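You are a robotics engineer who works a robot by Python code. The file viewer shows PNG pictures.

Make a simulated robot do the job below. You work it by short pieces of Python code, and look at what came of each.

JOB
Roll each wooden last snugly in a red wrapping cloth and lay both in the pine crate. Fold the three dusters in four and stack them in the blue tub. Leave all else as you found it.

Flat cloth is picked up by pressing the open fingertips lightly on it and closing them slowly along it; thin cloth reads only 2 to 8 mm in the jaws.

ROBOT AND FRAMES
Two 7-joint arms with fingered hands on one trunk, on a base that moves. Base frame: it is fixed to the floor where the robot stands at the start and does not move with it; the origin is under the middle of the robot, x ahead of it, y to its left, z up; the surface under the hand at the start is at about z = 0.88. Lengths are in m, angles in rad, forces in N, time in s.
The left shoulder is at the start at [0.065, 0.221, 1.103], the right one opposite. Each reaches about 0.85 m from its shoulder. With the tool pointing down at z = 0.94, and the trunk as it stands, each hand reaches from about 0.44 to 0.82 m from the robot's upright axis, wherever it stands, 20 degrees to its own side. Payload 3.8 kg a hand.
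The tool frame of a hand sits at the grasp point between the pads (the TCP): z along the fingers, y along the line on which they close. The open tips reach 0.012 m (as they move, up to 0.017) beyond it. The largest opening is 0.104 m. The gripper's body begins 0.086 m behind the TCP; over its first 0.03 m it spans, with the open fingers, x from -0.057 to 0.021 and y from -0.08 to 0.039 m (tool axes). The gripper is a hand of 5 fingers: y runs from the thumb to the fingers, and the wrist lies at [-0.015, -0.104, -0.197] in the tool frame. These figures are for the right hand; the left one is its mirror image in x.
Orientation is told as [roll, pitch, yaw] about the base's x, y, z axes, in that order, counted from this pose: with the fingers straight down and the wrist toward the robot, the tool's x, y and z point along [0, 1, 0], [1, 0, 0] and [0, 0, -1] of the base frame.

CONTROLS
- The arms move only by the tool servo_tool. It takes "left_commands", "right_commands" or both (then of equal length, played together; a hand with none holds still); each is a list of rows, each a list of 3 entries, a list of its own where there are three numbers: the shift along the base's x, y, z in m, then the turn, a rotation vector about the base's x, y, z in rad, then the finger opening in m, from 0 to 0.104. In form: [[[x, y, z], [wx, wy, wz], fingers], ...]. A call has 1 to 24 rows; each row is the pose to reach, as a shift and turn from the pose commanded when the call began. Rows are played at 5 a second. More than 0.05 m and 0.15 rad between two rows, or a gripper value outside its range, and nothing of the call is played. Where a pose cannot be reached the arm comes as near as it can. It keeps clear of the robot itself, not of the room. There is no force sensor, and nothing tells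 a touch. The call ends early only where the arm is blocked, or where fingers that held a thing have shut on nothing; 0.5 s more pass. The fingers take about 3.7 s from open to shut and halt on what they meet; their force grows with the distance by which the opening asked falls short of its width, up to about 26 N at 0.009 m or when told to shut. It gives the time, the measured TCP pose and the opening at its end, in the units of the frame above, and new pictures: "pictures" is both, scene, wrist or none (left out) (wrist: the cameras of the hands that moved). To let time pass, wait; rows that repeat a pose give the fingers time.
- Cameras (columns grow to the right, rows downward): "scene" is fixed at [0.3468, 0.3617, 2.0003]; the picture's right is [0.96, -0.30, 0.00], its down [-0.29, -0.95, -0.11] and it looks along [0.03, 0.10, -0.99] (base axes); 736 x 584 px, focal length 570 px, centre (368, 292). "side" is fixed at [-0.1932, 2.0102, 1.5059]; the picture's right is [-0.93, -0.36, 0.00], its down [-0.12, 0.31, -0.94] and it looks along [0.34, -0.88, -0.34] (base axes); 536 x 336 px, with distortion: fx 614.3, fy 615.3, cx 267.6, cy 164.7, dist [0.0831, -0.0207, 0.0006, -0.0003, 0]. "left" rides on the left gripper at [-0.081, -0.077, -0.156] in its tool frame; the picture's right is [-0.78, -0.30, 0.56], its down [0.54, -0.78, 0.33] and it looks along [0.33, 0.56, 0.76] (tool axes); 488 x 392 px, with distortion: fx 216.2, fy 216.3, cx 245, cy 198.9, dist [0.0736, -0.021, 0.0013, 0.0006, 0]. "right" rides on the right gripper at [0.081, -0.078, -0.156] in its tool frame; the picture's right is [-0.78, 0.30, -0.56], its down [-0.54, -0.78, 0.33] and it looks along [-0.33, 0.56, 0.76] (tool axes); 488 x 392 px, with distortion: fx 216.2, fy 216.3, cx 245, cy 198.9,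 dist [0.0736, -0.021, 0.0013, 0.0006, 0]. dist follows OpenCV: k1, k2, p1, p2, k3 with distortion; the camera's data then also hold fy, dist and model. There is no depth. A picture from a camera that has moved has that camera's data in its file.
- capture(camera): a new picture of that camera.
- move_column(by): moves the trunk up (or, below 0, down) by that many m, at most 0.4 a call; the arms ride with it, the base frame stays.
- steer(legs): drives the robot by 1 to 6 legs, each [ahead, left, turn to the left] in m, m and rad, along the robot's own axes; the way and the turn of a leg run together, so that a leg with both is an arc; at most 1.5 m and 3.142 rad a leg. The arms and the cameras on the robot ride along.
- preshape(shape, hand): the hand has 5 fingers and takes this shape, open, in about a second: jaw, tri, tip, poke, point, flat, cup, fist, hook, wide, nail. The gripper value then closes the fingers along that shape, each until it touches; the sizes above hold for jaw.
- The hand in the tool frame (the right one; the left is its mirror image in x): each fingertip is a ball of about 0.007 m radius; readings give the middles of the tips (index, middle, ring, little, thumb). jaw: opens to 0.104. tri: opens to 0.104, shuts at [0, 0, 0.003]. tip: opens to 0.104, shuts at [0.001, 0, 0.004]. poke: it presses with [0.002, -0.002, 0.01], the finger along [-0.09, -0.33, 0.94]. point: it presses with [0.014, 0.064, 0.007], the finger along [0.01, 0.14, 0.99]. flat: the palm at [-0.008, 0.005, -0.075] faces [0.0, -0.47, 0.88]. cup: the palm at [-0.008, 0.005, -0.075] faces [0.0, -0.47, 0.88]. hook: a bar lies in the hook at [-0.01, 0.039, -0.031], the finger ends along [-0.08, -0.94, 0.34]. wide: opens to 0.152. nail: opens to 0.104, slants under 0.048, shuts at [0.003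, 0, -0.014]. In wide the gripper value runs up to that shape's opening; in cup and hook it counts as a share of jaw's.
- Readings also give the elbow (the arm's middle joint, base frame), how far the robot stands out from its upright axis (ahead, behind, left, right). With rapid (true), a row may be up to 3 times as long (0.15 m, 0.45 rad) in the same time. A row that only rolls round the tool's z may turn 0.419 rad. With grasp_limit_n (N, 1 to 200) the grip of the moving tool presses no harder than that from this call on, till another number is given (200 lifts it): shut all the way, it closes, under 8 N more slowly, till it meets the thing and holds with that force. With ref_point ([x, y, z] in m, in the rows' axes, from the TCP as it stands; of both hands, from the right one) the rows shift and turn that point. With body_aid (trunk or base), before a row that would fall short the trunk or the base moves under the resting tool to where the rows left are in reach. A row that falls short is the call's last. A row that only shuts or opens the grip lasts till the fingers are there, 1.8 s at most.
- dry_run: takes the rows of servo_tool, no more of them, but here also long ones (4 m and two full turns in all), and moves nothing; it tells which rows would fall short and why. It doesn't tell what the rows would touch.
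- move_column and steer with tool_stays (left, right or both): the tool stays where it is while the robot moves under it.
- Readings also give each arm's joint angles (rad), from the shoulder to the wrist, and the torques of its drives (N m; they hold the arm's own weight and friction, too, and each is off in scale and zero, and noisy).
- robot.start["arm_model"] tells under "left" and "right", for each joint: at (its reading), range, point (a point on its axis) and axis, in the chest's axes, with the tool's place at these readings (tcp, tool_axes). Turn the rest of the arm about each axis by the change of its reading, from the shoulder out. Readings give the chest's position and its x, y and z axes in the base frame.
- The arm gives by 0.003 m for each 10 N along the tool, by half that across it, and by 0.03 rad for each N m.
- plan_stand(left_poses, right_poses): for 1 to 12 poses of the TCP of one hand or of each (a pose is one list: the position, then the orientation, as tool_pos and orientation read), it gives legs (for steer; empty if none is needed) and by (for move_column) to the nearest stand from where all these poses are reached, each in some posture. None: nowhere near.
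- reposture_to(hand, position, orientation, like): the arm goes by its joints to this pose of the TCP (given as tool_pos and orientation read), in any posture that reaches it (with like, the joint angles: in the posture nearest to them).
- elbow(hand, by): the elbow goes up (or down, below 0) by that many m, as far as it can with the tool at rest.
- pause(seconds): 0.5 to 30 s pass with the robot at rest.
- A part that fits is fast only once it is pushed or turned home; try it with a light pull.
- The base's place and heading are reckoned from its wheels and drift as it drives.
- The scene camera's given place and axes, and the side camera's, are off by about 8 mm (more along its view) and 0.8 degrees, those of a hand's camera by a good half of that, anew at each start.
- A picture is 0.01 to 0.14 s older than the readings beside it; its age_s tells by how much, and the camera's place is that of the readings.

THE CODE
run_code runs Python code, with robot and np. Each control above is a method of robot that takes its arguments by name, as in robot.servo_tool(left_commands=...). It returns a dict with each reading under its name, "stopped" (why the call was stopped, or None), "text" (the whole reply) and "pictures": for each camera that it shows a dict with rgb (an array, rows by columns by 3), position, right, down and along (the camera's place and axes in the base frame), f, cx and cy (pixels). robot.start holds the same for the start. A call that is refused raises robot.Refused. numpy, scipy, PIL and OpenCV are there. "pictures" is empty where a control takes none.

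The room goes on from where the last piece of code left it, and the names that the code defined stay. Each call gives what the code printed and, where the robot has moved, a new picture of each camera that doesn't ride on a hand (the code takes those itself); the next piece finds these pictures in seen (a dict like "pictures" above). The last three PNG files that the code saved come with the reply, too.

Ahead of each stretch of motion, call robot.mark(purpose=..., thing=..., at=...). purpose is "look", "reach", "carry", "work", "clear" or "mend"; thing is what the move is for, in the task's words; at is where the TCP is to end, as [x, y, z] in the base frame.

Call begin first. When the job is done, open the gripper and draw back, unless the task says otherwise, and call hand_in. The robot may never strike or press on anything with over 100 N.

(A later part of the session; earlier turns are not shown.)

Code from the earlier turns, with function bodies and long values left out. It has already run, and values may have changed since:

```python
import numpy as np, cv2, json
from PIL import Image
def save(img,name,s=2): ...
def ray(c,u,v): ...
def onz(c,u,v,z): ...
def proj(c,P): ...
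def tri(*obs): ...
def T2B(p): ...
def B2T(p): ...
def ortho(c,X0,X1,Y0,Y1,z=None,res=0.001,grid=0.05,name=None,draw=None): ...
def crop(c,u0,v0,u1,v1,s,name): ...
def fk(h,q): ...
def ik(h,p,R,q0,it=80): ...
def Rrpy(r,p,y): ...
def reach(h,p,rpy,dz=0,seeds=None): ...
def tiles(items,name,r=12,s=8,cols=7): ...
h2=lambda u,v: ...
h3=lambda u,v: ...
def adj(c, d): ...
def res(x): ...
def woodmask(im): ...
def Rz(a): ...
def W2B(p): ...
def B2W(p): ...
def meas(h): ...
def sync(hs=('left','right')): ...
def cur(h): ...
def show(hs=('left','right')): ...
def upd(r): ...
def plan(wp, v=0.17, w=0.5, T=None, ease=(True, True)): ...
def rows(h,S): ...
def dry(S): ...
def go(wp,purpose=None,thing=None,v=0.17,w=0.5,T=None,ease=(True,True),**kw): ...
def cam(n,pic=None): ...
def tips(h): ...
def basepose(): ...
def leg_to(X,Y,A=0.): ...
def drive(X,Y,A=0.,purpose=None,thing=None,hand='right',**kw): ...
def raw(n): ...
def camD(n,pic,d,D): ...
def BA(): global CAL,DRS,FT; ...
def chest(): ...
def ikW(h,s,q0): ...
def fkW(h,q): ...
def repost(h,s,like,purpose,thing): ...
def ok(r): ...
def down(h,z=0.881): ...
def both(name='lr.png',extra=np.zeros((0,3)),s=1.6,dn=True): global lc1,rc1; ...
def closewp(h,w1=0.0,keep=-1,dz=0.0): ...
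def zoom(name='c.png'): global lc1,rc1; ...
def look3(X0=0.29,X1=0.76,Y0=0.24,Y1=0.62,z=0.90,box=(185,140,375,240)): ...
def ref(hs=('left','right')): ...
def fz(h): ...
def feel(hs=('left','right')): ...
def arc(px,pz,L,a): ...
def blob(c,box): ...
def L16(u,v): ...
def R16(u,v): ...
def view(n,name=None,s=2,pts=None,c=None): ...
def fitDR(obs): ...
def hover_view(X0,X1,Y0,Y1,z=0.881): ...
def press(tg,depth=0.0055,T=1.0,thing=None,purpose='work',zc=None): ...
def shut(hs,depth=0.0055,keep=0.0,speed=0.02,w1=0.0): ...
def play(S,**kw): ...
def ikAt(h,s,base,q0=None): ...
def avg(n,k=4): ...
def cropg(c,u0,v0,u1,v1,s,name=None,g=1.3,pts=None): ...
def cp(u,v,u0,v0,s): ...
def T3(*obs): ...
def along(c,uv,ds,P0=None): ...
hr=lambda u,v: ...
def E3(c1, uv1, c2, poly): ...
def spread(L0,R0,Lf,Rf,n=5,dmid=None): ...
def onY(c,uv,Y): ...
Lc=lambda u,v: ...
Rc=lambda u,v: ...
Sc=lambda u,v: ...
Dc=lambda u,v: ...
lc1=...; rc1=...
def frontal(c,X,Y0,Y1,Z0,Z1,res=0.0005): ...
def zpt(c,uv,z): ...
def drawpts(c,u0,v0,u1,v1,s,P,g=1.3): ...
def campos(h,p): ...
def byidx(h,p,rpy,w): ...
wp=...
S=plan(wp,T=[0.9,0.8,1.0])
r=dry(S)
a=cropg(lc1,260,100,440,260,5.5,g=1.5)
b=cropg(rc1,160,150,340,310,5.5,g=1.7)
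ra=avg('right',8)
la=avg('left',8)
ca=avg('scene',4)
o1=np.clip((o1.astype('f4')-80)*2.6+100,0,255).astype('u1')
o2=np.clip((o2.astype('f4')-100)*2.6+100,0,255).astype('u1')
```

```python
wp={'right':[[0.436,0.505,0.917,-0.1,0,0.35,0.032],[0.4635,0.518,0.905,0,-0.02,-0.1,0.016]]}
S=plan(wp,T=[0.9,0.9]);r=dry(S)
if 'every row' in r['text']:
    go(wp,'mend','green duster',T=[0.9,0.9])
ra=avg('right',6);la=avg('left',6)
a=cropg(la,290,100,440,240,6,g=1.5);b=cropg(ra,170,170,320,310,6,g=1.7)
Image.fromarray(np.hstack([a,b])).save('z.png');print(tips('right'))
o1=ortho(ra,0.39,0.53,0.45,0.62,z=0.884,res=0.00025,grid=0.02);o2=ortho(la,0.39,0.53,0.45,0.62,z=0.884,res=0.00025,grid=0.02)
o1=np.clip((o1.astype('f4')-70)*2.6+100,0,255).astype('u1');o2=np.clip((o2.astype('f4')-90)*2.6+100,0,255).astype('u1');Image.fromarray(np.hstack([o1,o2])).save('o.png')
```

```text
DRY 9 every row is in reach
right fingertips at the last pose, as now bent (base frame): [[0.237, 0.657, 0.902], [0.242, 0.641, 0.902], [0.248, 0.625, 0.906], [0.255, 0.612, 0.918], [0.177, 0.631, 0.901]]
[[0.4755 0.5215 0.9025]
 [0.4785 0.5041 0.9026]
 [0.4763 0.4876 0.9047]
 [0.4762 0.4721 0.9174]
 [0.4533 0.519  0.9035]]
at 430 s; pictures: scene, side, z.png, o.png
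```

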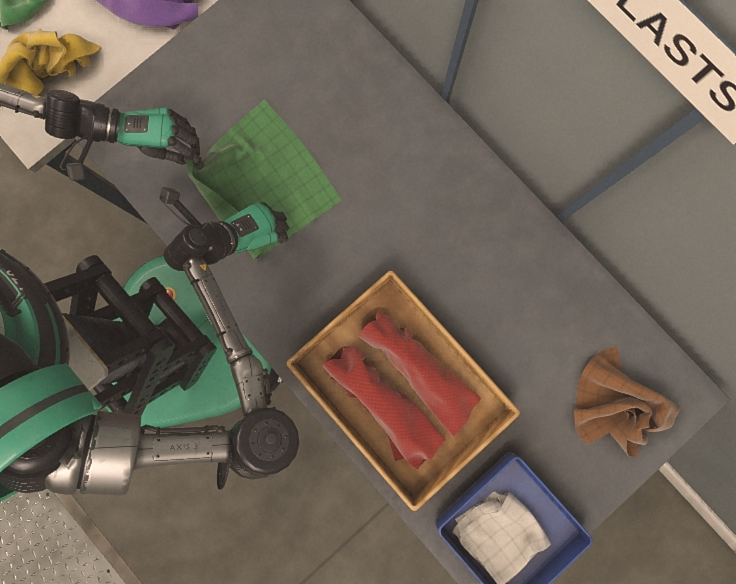

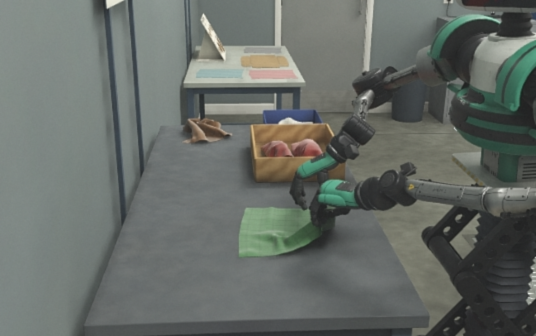

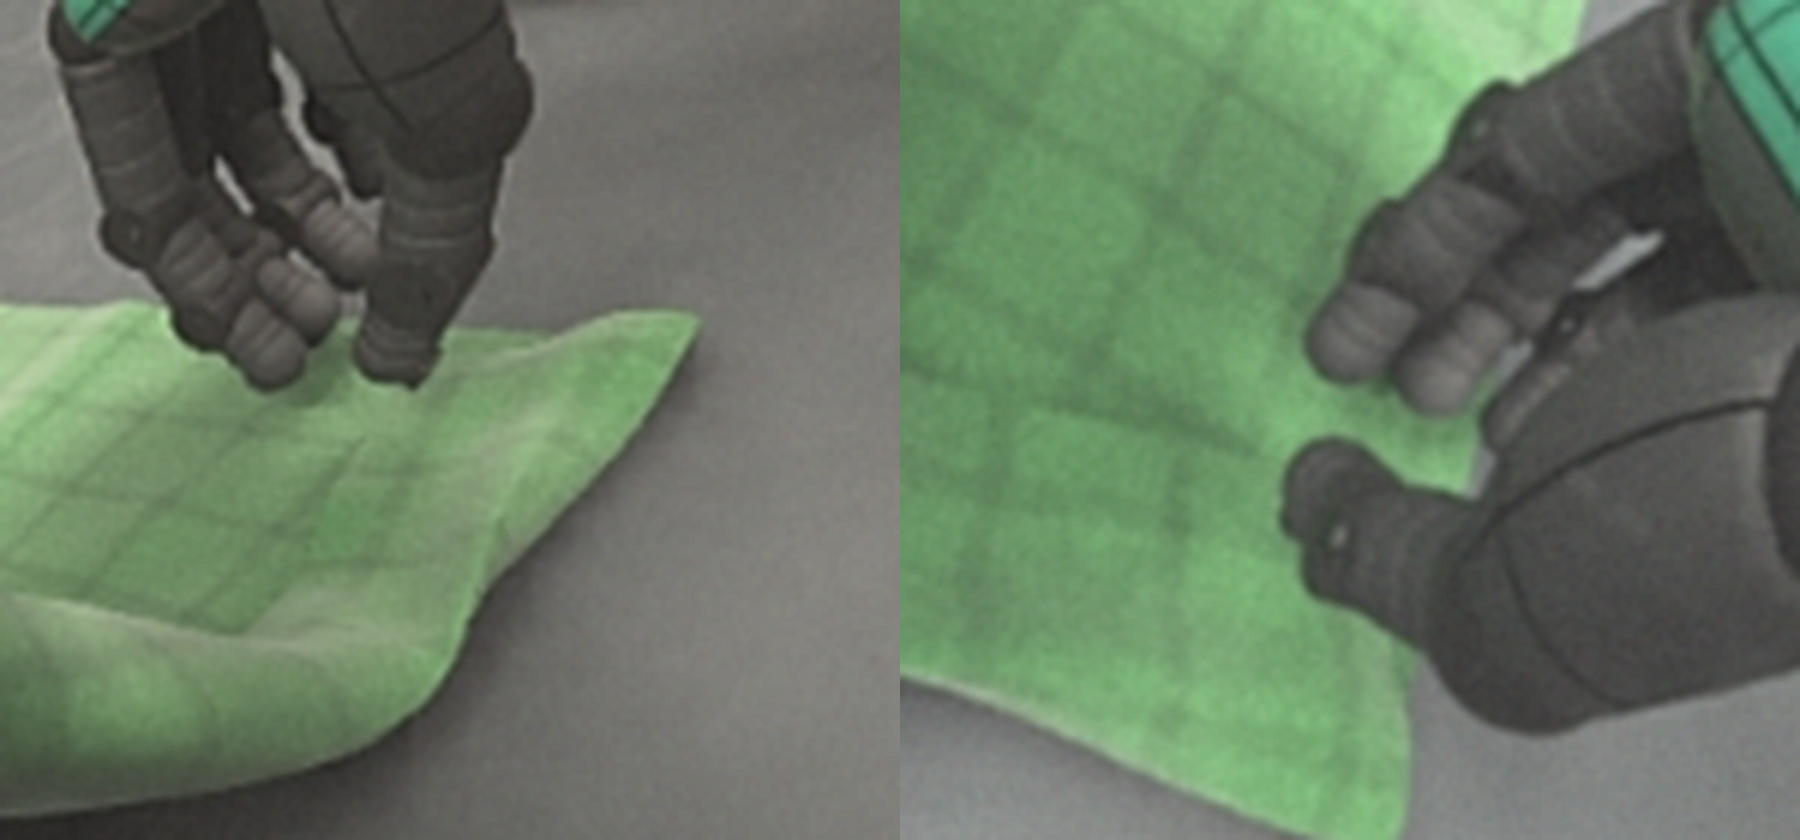

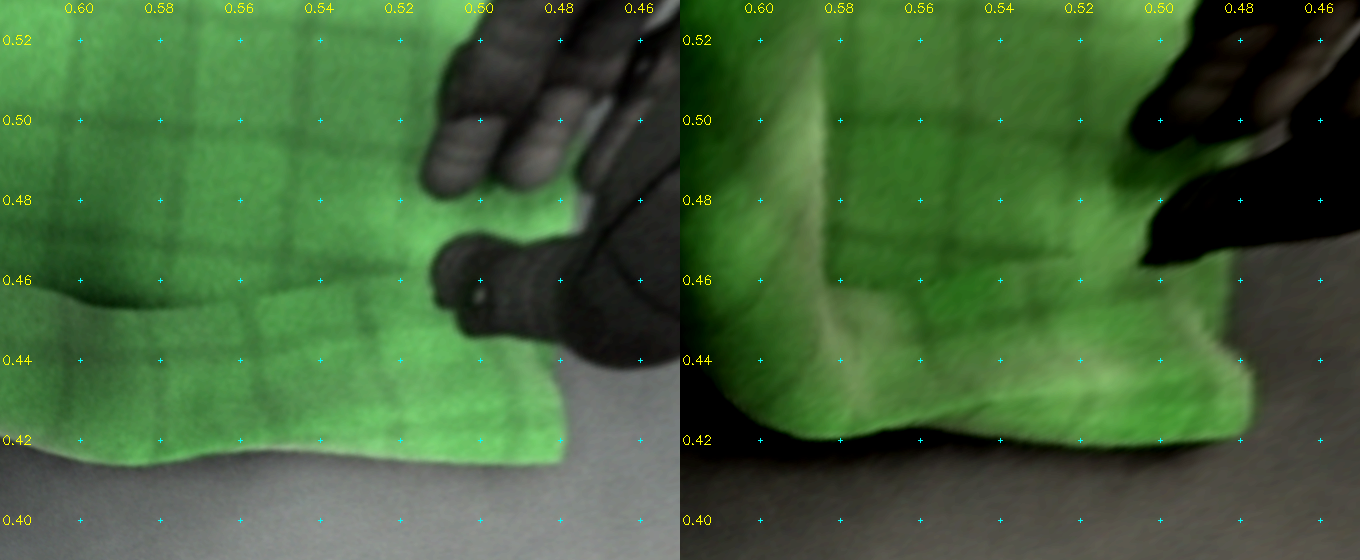

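```python
press({'right':[0.461,0.518]},depth=0.004,T=0.7,thing='green duster',purpose='mend')
c=cur('right');y=Rrpy(*c[3:6])[:,1];y[2]=0;w1=0.066;p=c[:3]-y*(w1-c[6])/2
ok=go({'right':[[p[0],p[1],c[2]+0.0005,*c[3:6],w1]],'left':[[0.436,0.698,0.935,-0.15,-0.42,-0.45]]},'mend','green duster',T=[2.2],ease=(False,False))
feel(['right'])
ra=avg('right',6);la=avg('left',6);ca=cam('scene')
a=cropg(la,290,70,480,240,5,g=1.5);b=cropg(ra,130,160,320,330,5,g=1.7)
Image.fromarray(np.hstack([a,b])).save('z.png');print(tips('right'))
ortho(ca,0.33,0.70,0.42,0.78,res=0.0004,name='o2.png');
```

```text
right z 0.8912 err mm [ 0.2 -0.6  4.2  2.   1.  -2.8] w 0.017 Fz 7.2 tipz [0.888  0.8875 0.8882] y [ 0.0153  0.0147 -0.0151]
right z 0.8913 err mm [ 1.1 -0.1  3.8  3.   8.  -2.8] w 0.0675 Fz 9.1 tipz [0.888  0.8876 0.8878] y [ 0.0396  0.0398 -0.0439]
[[0.4773 0.5225 0.888 ]
 [0.4758 0.5061 0.8876]
 [0.4742 0.4887 0.891 ]
 [0.4759 0.4744 0.9052]
 [0.3936 0.5254 0.8878]]
at 434 s; pictures: scene, side, z.png, o2.png
```

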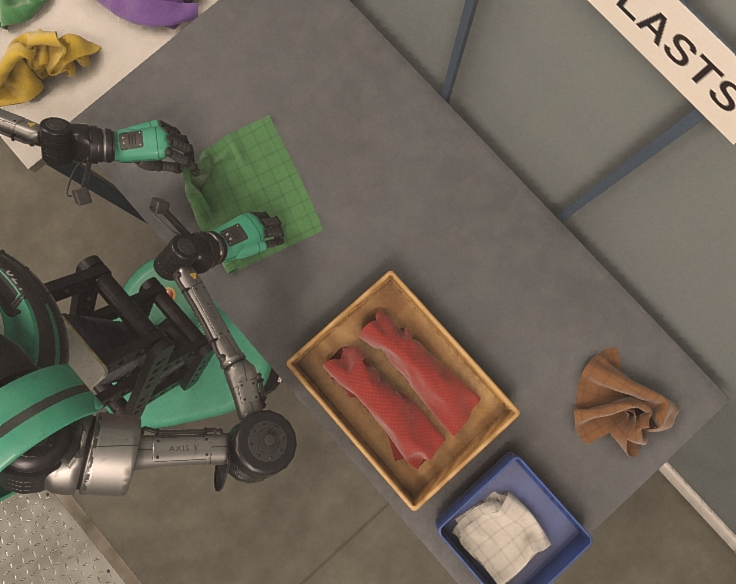

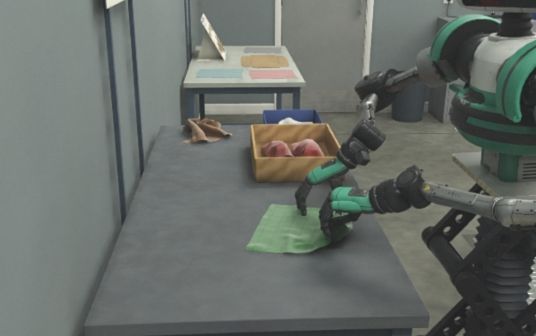

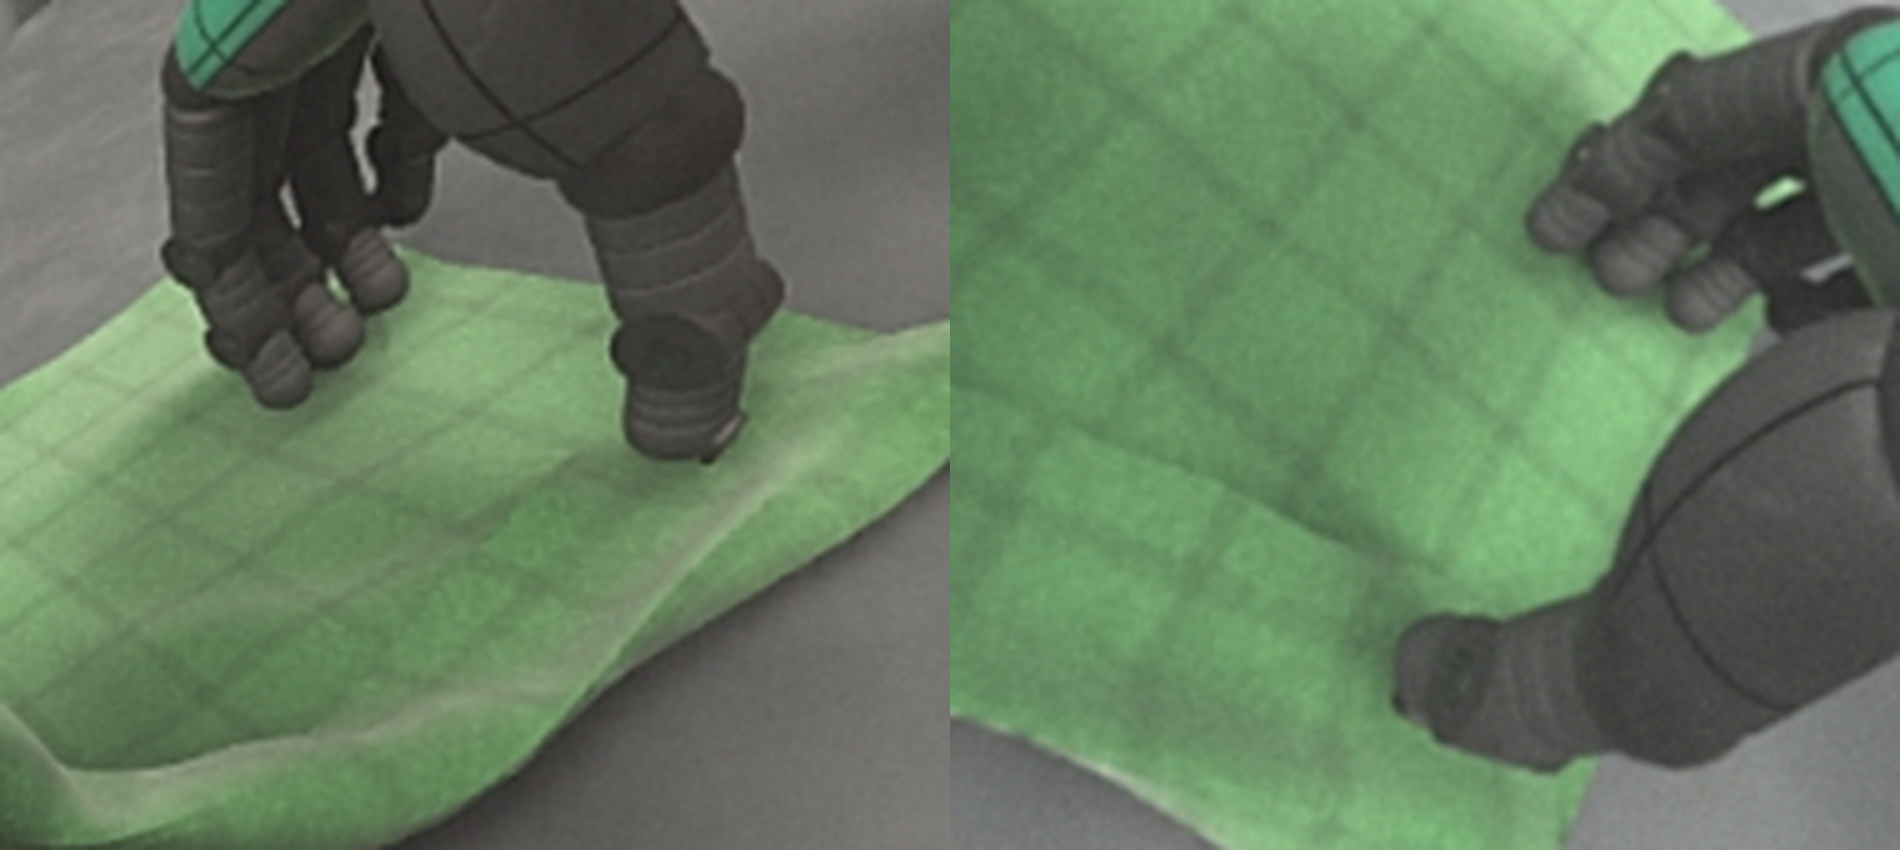

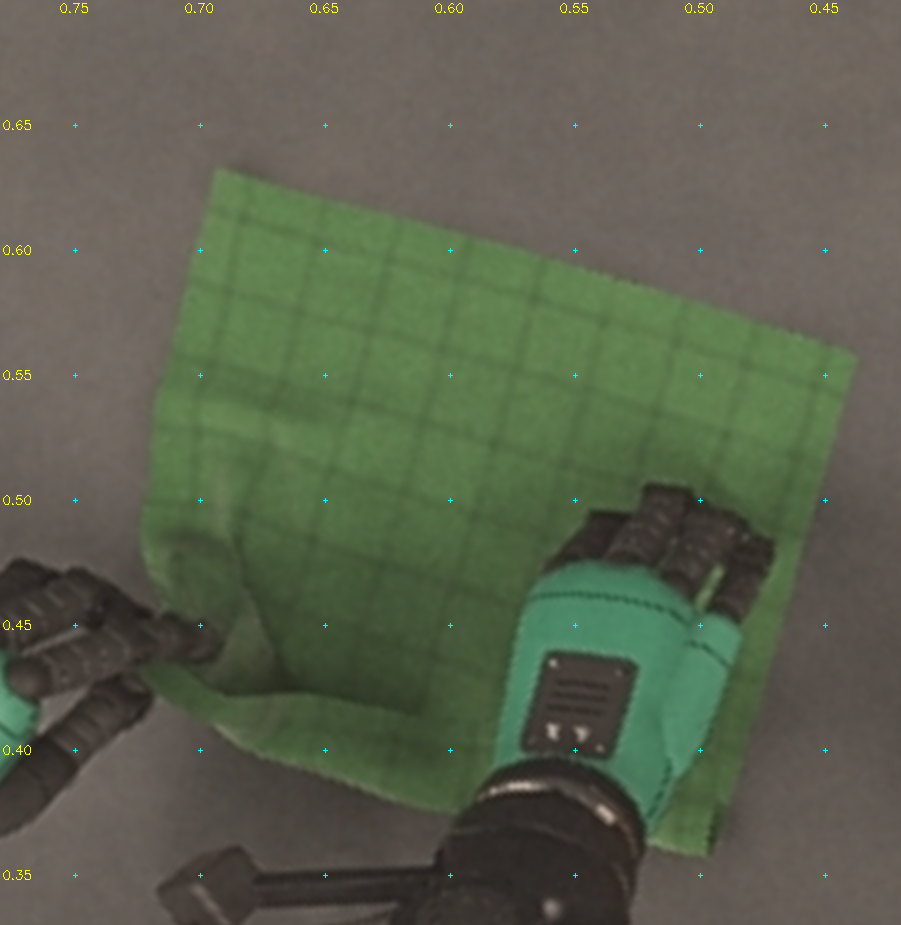

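```python
def bythumb(p,dz,w,yaw,roll=0):
    pit=np.arcsin(dz/(w+0.015));rpy=[roll,pit,yaw]
    return list(np.array(p)-Rrpy(*rpy)@np.array([0,-(0.008+w/2),0.0034]))+rpy+[w]
wp={'right':[bythumb([0.40,0.5245,0.885],-0.003,0.061,-0.1),bythumb([0.452,0.519,0.885],-0.003,0.018,-0.1),bythumb([0.452,0.519,0.883],0.0028,0.018,-0.1)]}
print(np.round(wp['right'],4))
go(wp,'mend','green duster',T=[0.3,1.7,0.6],ease=(True,True));feel(['right'])
ra=avg('right',6);la=avg('left',6);ca=cam('scene')
a=cropg(la,290,70,480,240,5,g=1.5);b=cropg(ra,130,160,320,330,5,g=1.7)
Image.fromarray(np.hstack([a,b])).save('z.png');print(tips('right'))
ortho(ca,0.33,0.70,0.42,0.78,res=0.0004,name='o2.png');
```

```text
[[ 0.4381  0.5207  0.8899  0.     -0.0395 -0.1     0.061 ]
 [ 0.4685  0.5173  0.8899  0.     -0.091  -0.1     0.018 ]
 [ 0.4691  0.5173  0.8849  0.      0.085  -0.1     0.018 ]]
right z 0.8903 err mm [ 1.  -0.3  5.4  2.  -7.   4.2] w 0.0175 Fz 11.0 tipz [0.8863 0.8855 0.8886] y [ 0.0119  0.0139 -0.0176]
[[0.4823 0.5225 0.8863]
 [0.4825 0.5043 0.8855]
 [0.4838 0.4875 0.8877]
 [0.4862 0.4722 0.9002]
 [0.4524 0.5189 0.8886]]
at 437 s; pictures: scene, side, z.png, o2.png
```

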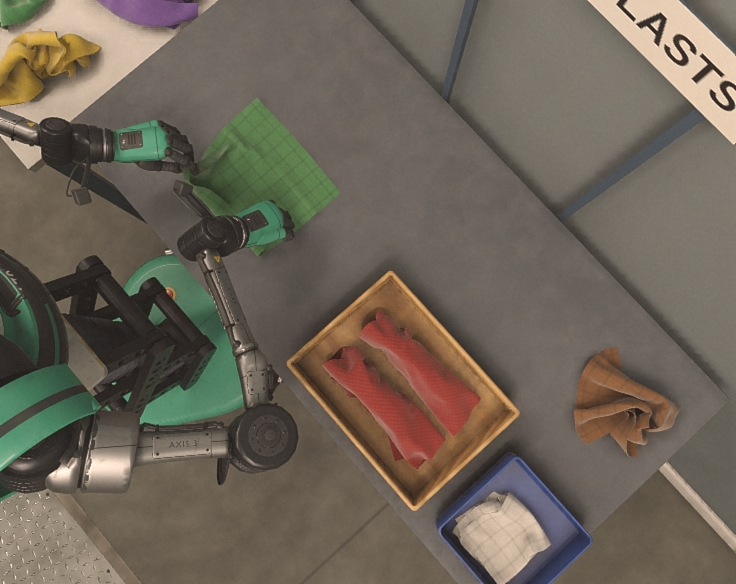

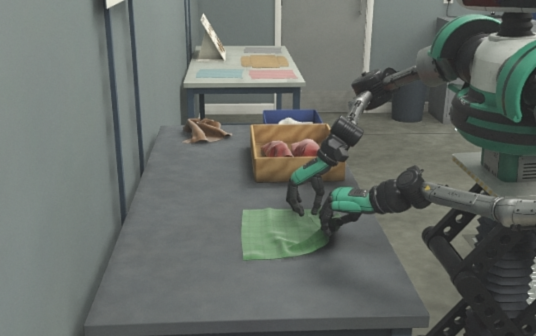

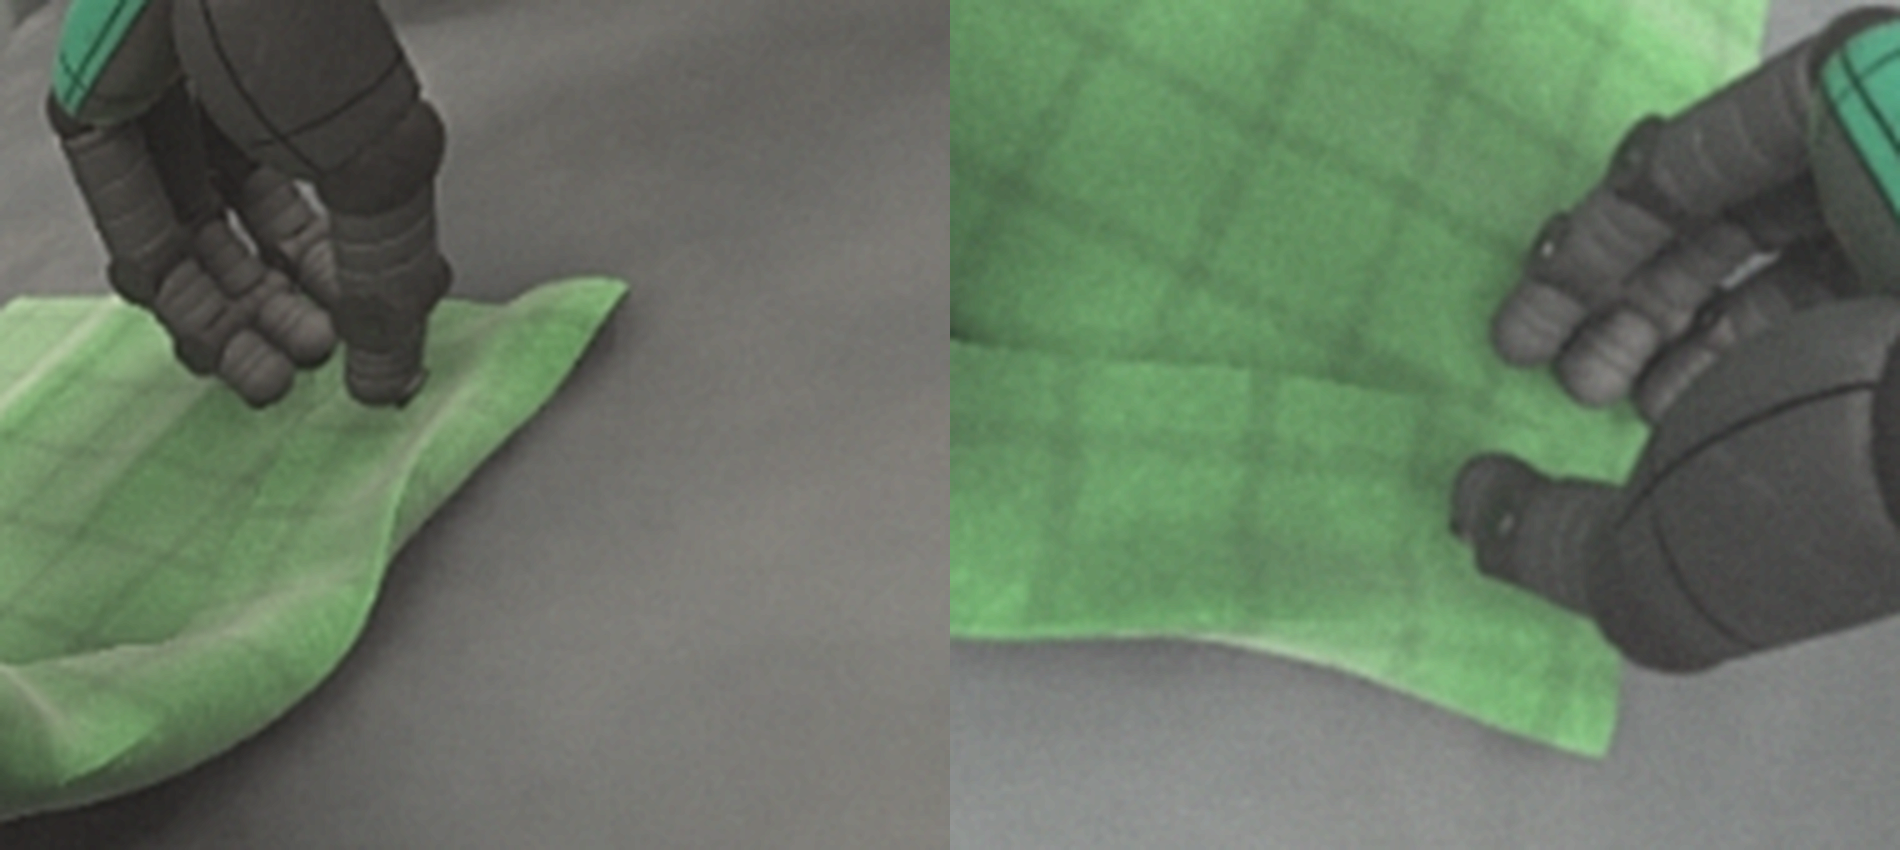

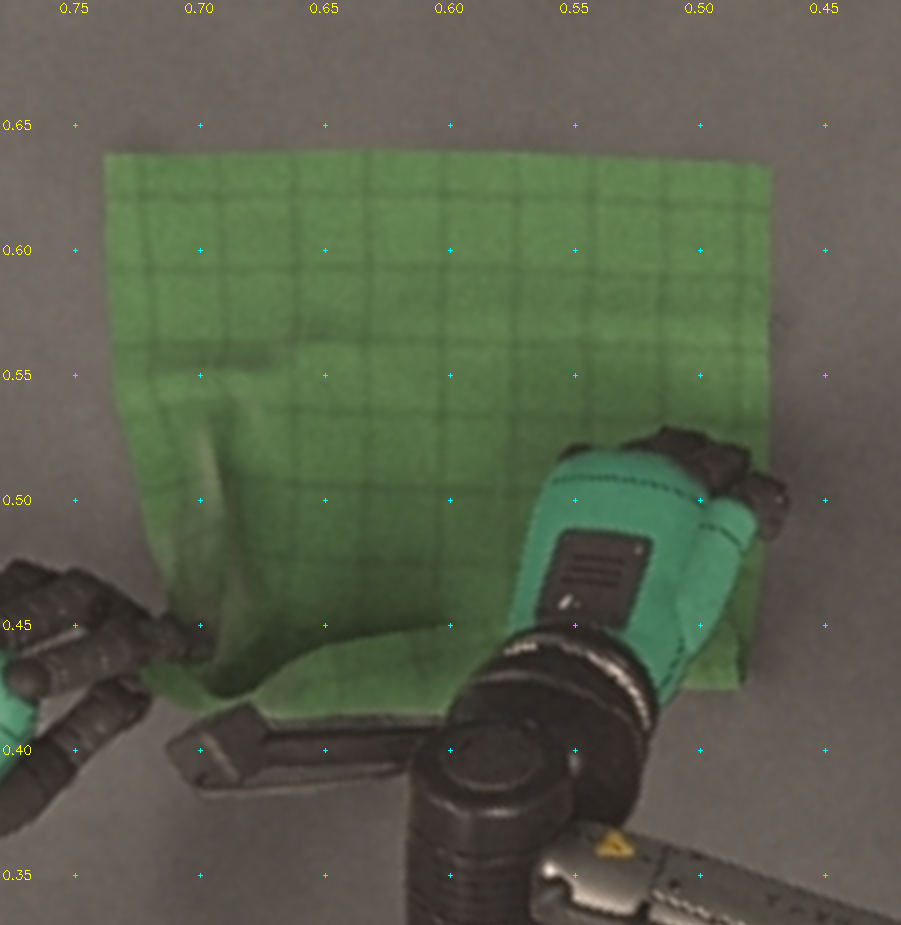

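```python
def byfing(p,dz,w,yaw):
    pit=np.arcsin(dz/(w+0.015));rpy=[0,pit,yaw]
    return list(np.array(p)-Rrpy(*rpy)@np.array([0,(0.0065+w/2),0.0037]))+rpy+[w]
F=[0.4835,0.516,0.8803]
wp={'right':[byfing(F,0.0018,0.021,-0.1),byfing(F,0.0017,0.033,-0.1),byfing(F,0.0015,0.047,-0.1)]}
print(np.round(wp['right'],4))
go(wp,'mend','green duster',T=[0.4,0.6,0.6],ease=(False,False));feel(['right'])
ra=avg('right',6);la=avg('left',6);ca=cam('scene')
a=cropg(la,290,70,480,240,5,g=1.5);b=cropg(ra,130,160,320,330,5,g=1.7)
Image.fromarray(np.hstack([a,b])).save('z.png');print(tips('right'))
ortho(ca,0.33,0.70,0.42,0.78,res=0.0004,name='o2.png');
```

```text
[[ 0.4668  0.5177  0.8848  0.      0.05   -0.1     0.021 ]
 [ 0.4608  0.5183  0.8848  0.      0.0354 -0.1     0.033 ]
 [ 0.4537  0.519   0.8847  0.      0.0242 -0.1     0.047 ]]
right z 0.8901 err mm [  1.5  -0.4   5.4   0.  -12.2  -0.8] w 0.0456 Fz 11.5 tipz [0.8855 0.8868 0.8894] y [ 0.0321  0.0315 -0.0206]
[[0.4877 0.5215 0.8855]
 [0.4855 0.5049 0.8868]
 [0.4813 0.4877 0.8898]
 [0.4824 0.4734 0.9023]
 [0.4349 0.5223 0.8894]]
at 440 s; pictures: scene, side, z.png, o2.png
```

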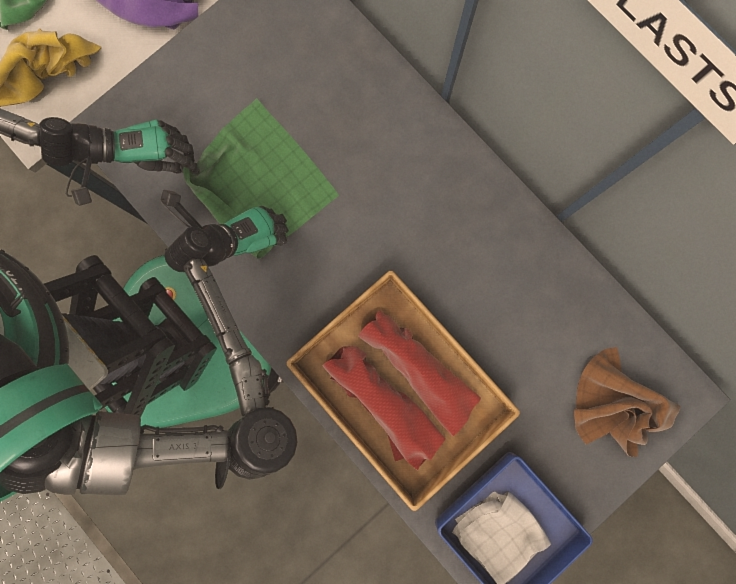

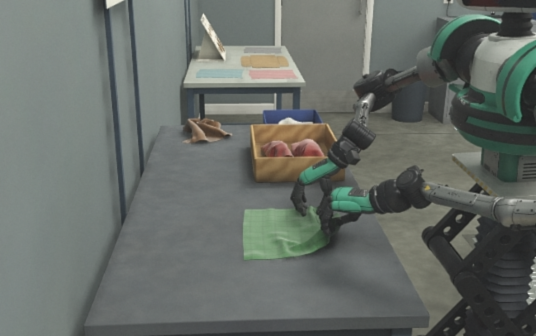

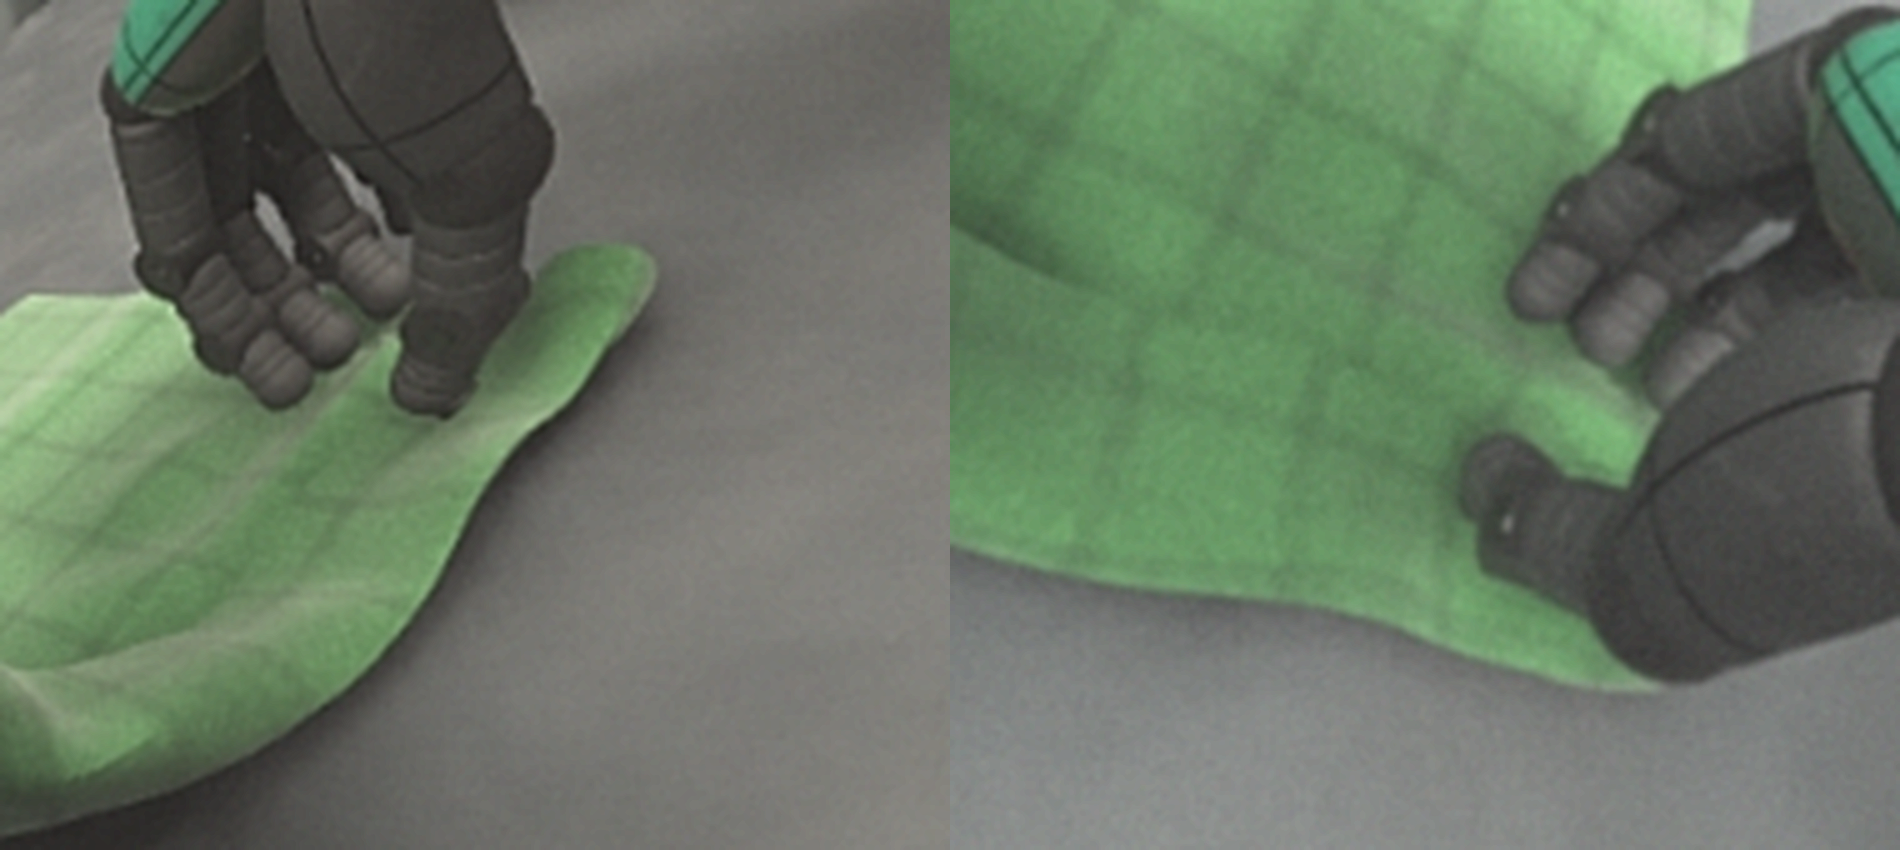

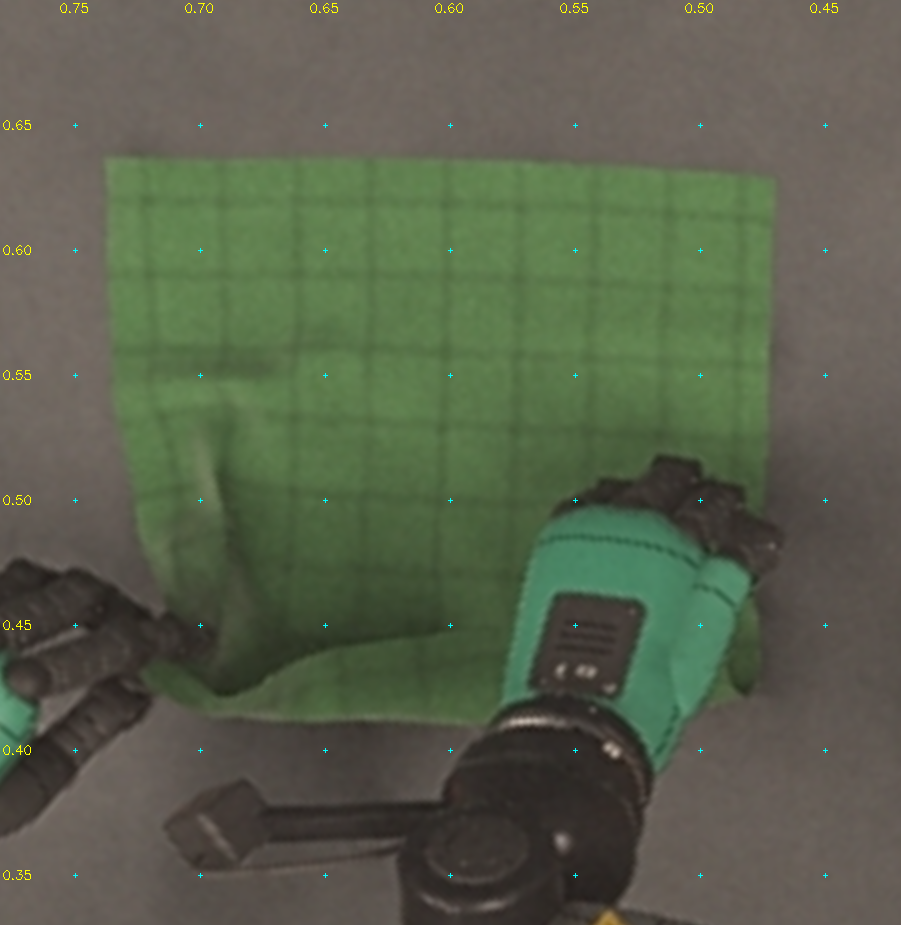

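```python
o1=ortho(ra,0.39,0.53,0.45,0.62,z=0.884,res=0.00025,grid=0.02);o2=ortho(la,0.39,0.53,0.45,0.62,z=0.884,res=0.00025,grid=0.02)
o1=np.clip((o1.astype('f4')-70)*2.8+100,0,255).astype('u1');o2=np.clip((o2.astype('f4')-90)*2.8+100,0,255).astype('u1');Image.fromarray(np.hstack([o1,o2])).save('o.png')
ra=avg('right',16)
g=np.asarray(ra['rgb']).astype('f4')[190:310,130:300,1];g=cv2.resize(g,None,fx=8,fy=8,interpolation=cv2.INTER_CUBIC);g=g-cv2.GaussianBlur(g,(0,0),50)*0.85
Image.fromarray(np.clip(g*9+10,0,255).astype('u1')).save('z.png')
```

```text
at 440 s; pictures: o.png, z.png
```

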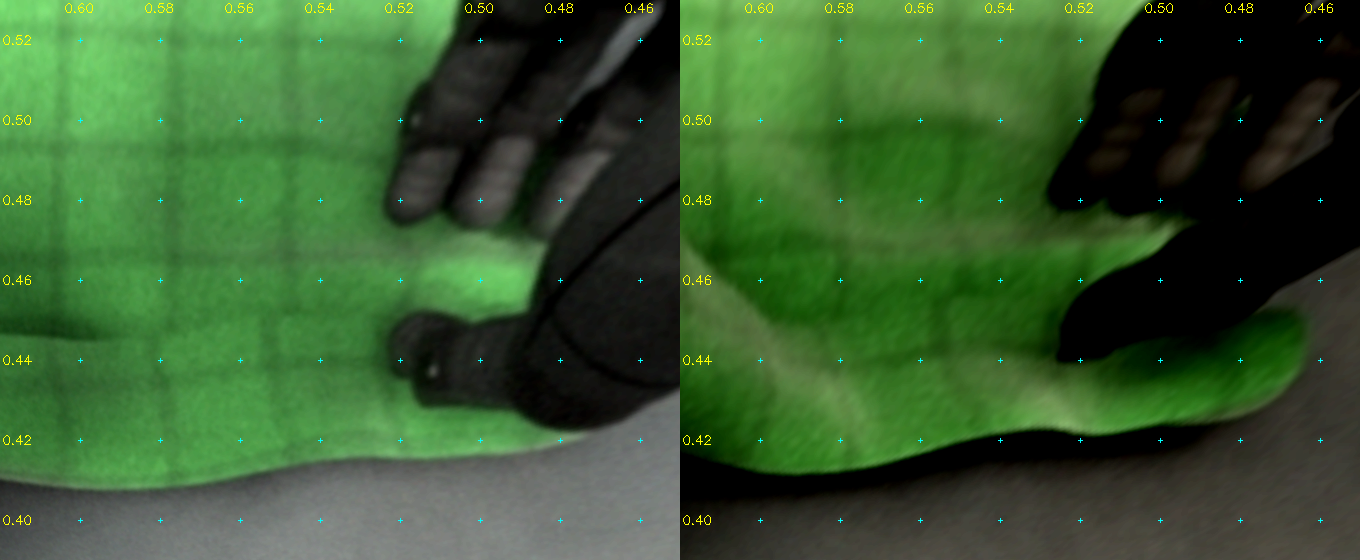

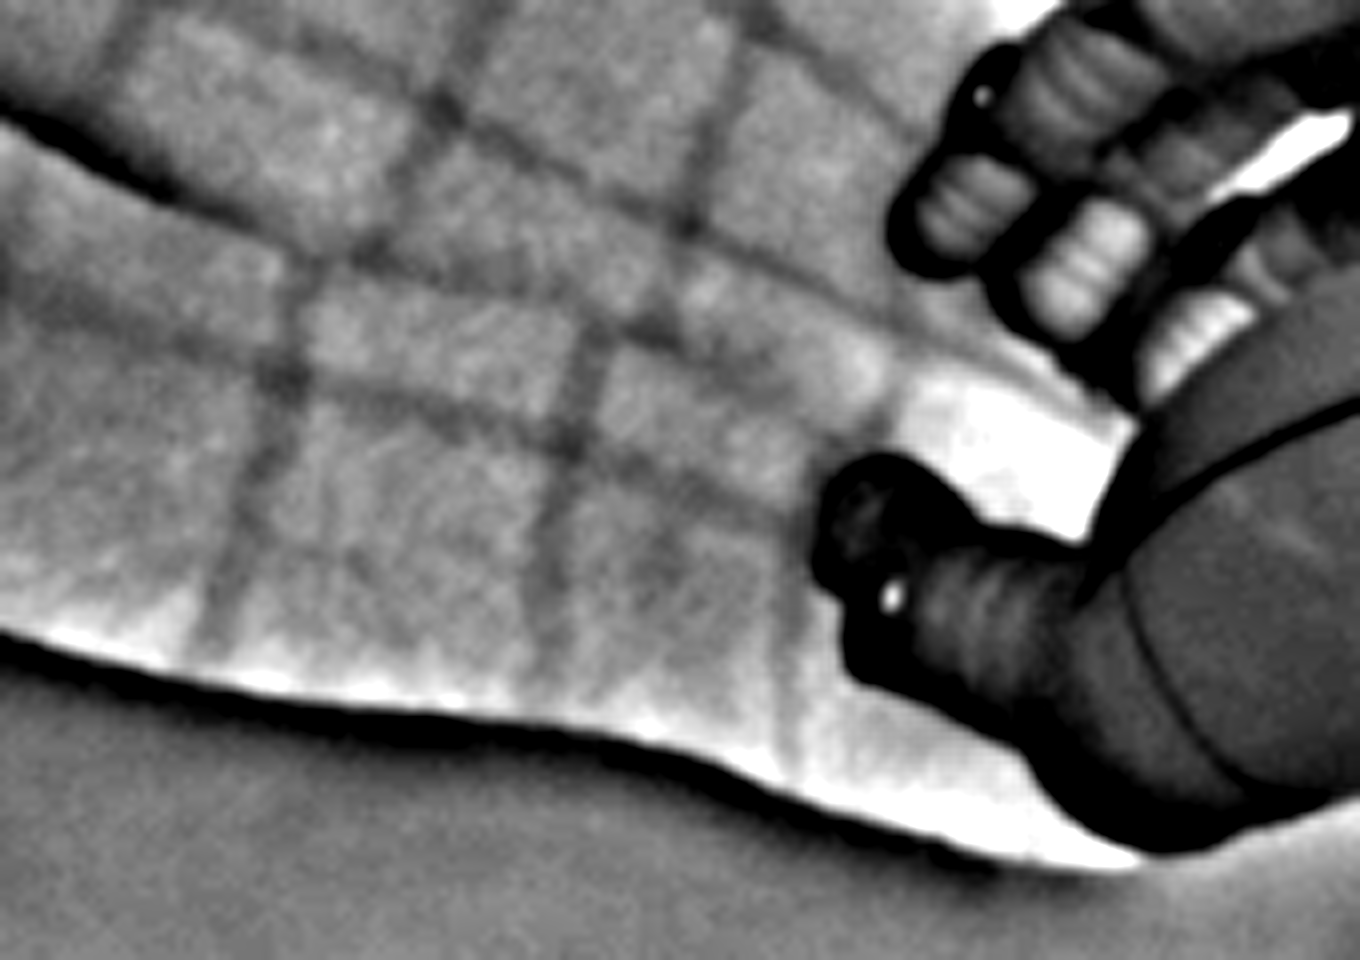

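```python
wp={'right':[byfing(F,0.0015,0.053,-0.1),byfing(F,0.0014,0.067,-0.1),byfing(F,0.0013,0.082,-0.1)],'left':[[0.434,0.70,0.933],[0.426,0.705,0.926],[0.418,0.71,0.92]]}
go(wp,'mend','green duster',T=[0.4,0.7,0.7],ease=(False,False));feel(['right'])
ra=avg('right',8);la=avg('left',6);ca=cam('scene')
a=cropg(la,290,70,488,240,5,g=1.5);b=cropg(ra,130,160,320,330,5,g=1.7)
Image.fromarray(np.hstack([a,b])).save('z.png');print(tips('right'))
ortho(ca,0.33,0.70,0.42,0.78,res=0.0004,name='o2.png');
o1=ortho(ra,0.36,0.50,0.45,0.62,z=0.884,res=0.00025,grid=0.02);o2=ortho(la,0.36,0.50,0.45,0.62,z=0.884,res=0.00025,grid=0.02)
o1=np.clip((o1.astype('f4')-70)*2.8+100,0,255).astype('u1');o2=np.clip((o2.astype('f4')-90)*2.8+100,0,255).astype('u1');Image.fromarray(np.hstack([o1,o2])).save('o.png')
```

```text
right z 0.8897 err mm [  0.8  -0.2   5.1   5.  -13.4  -0.8] w 0.0851 Fz 11.2 tipz [0.8859 0.8864 0.8867] y [ 0.0463  0.0561 -0.0478]
[[0.4838 0.5225 0.8859]
 [0.4918 0.5041 0.8864]
 [0.4811 0.4875 0.8894]
 [0.4802 0.4736 0.9037]
 [0.3895 0.5255 0.8867]]
at 444 s; pictures: scene, side, z.png, o2.png, o.png
```

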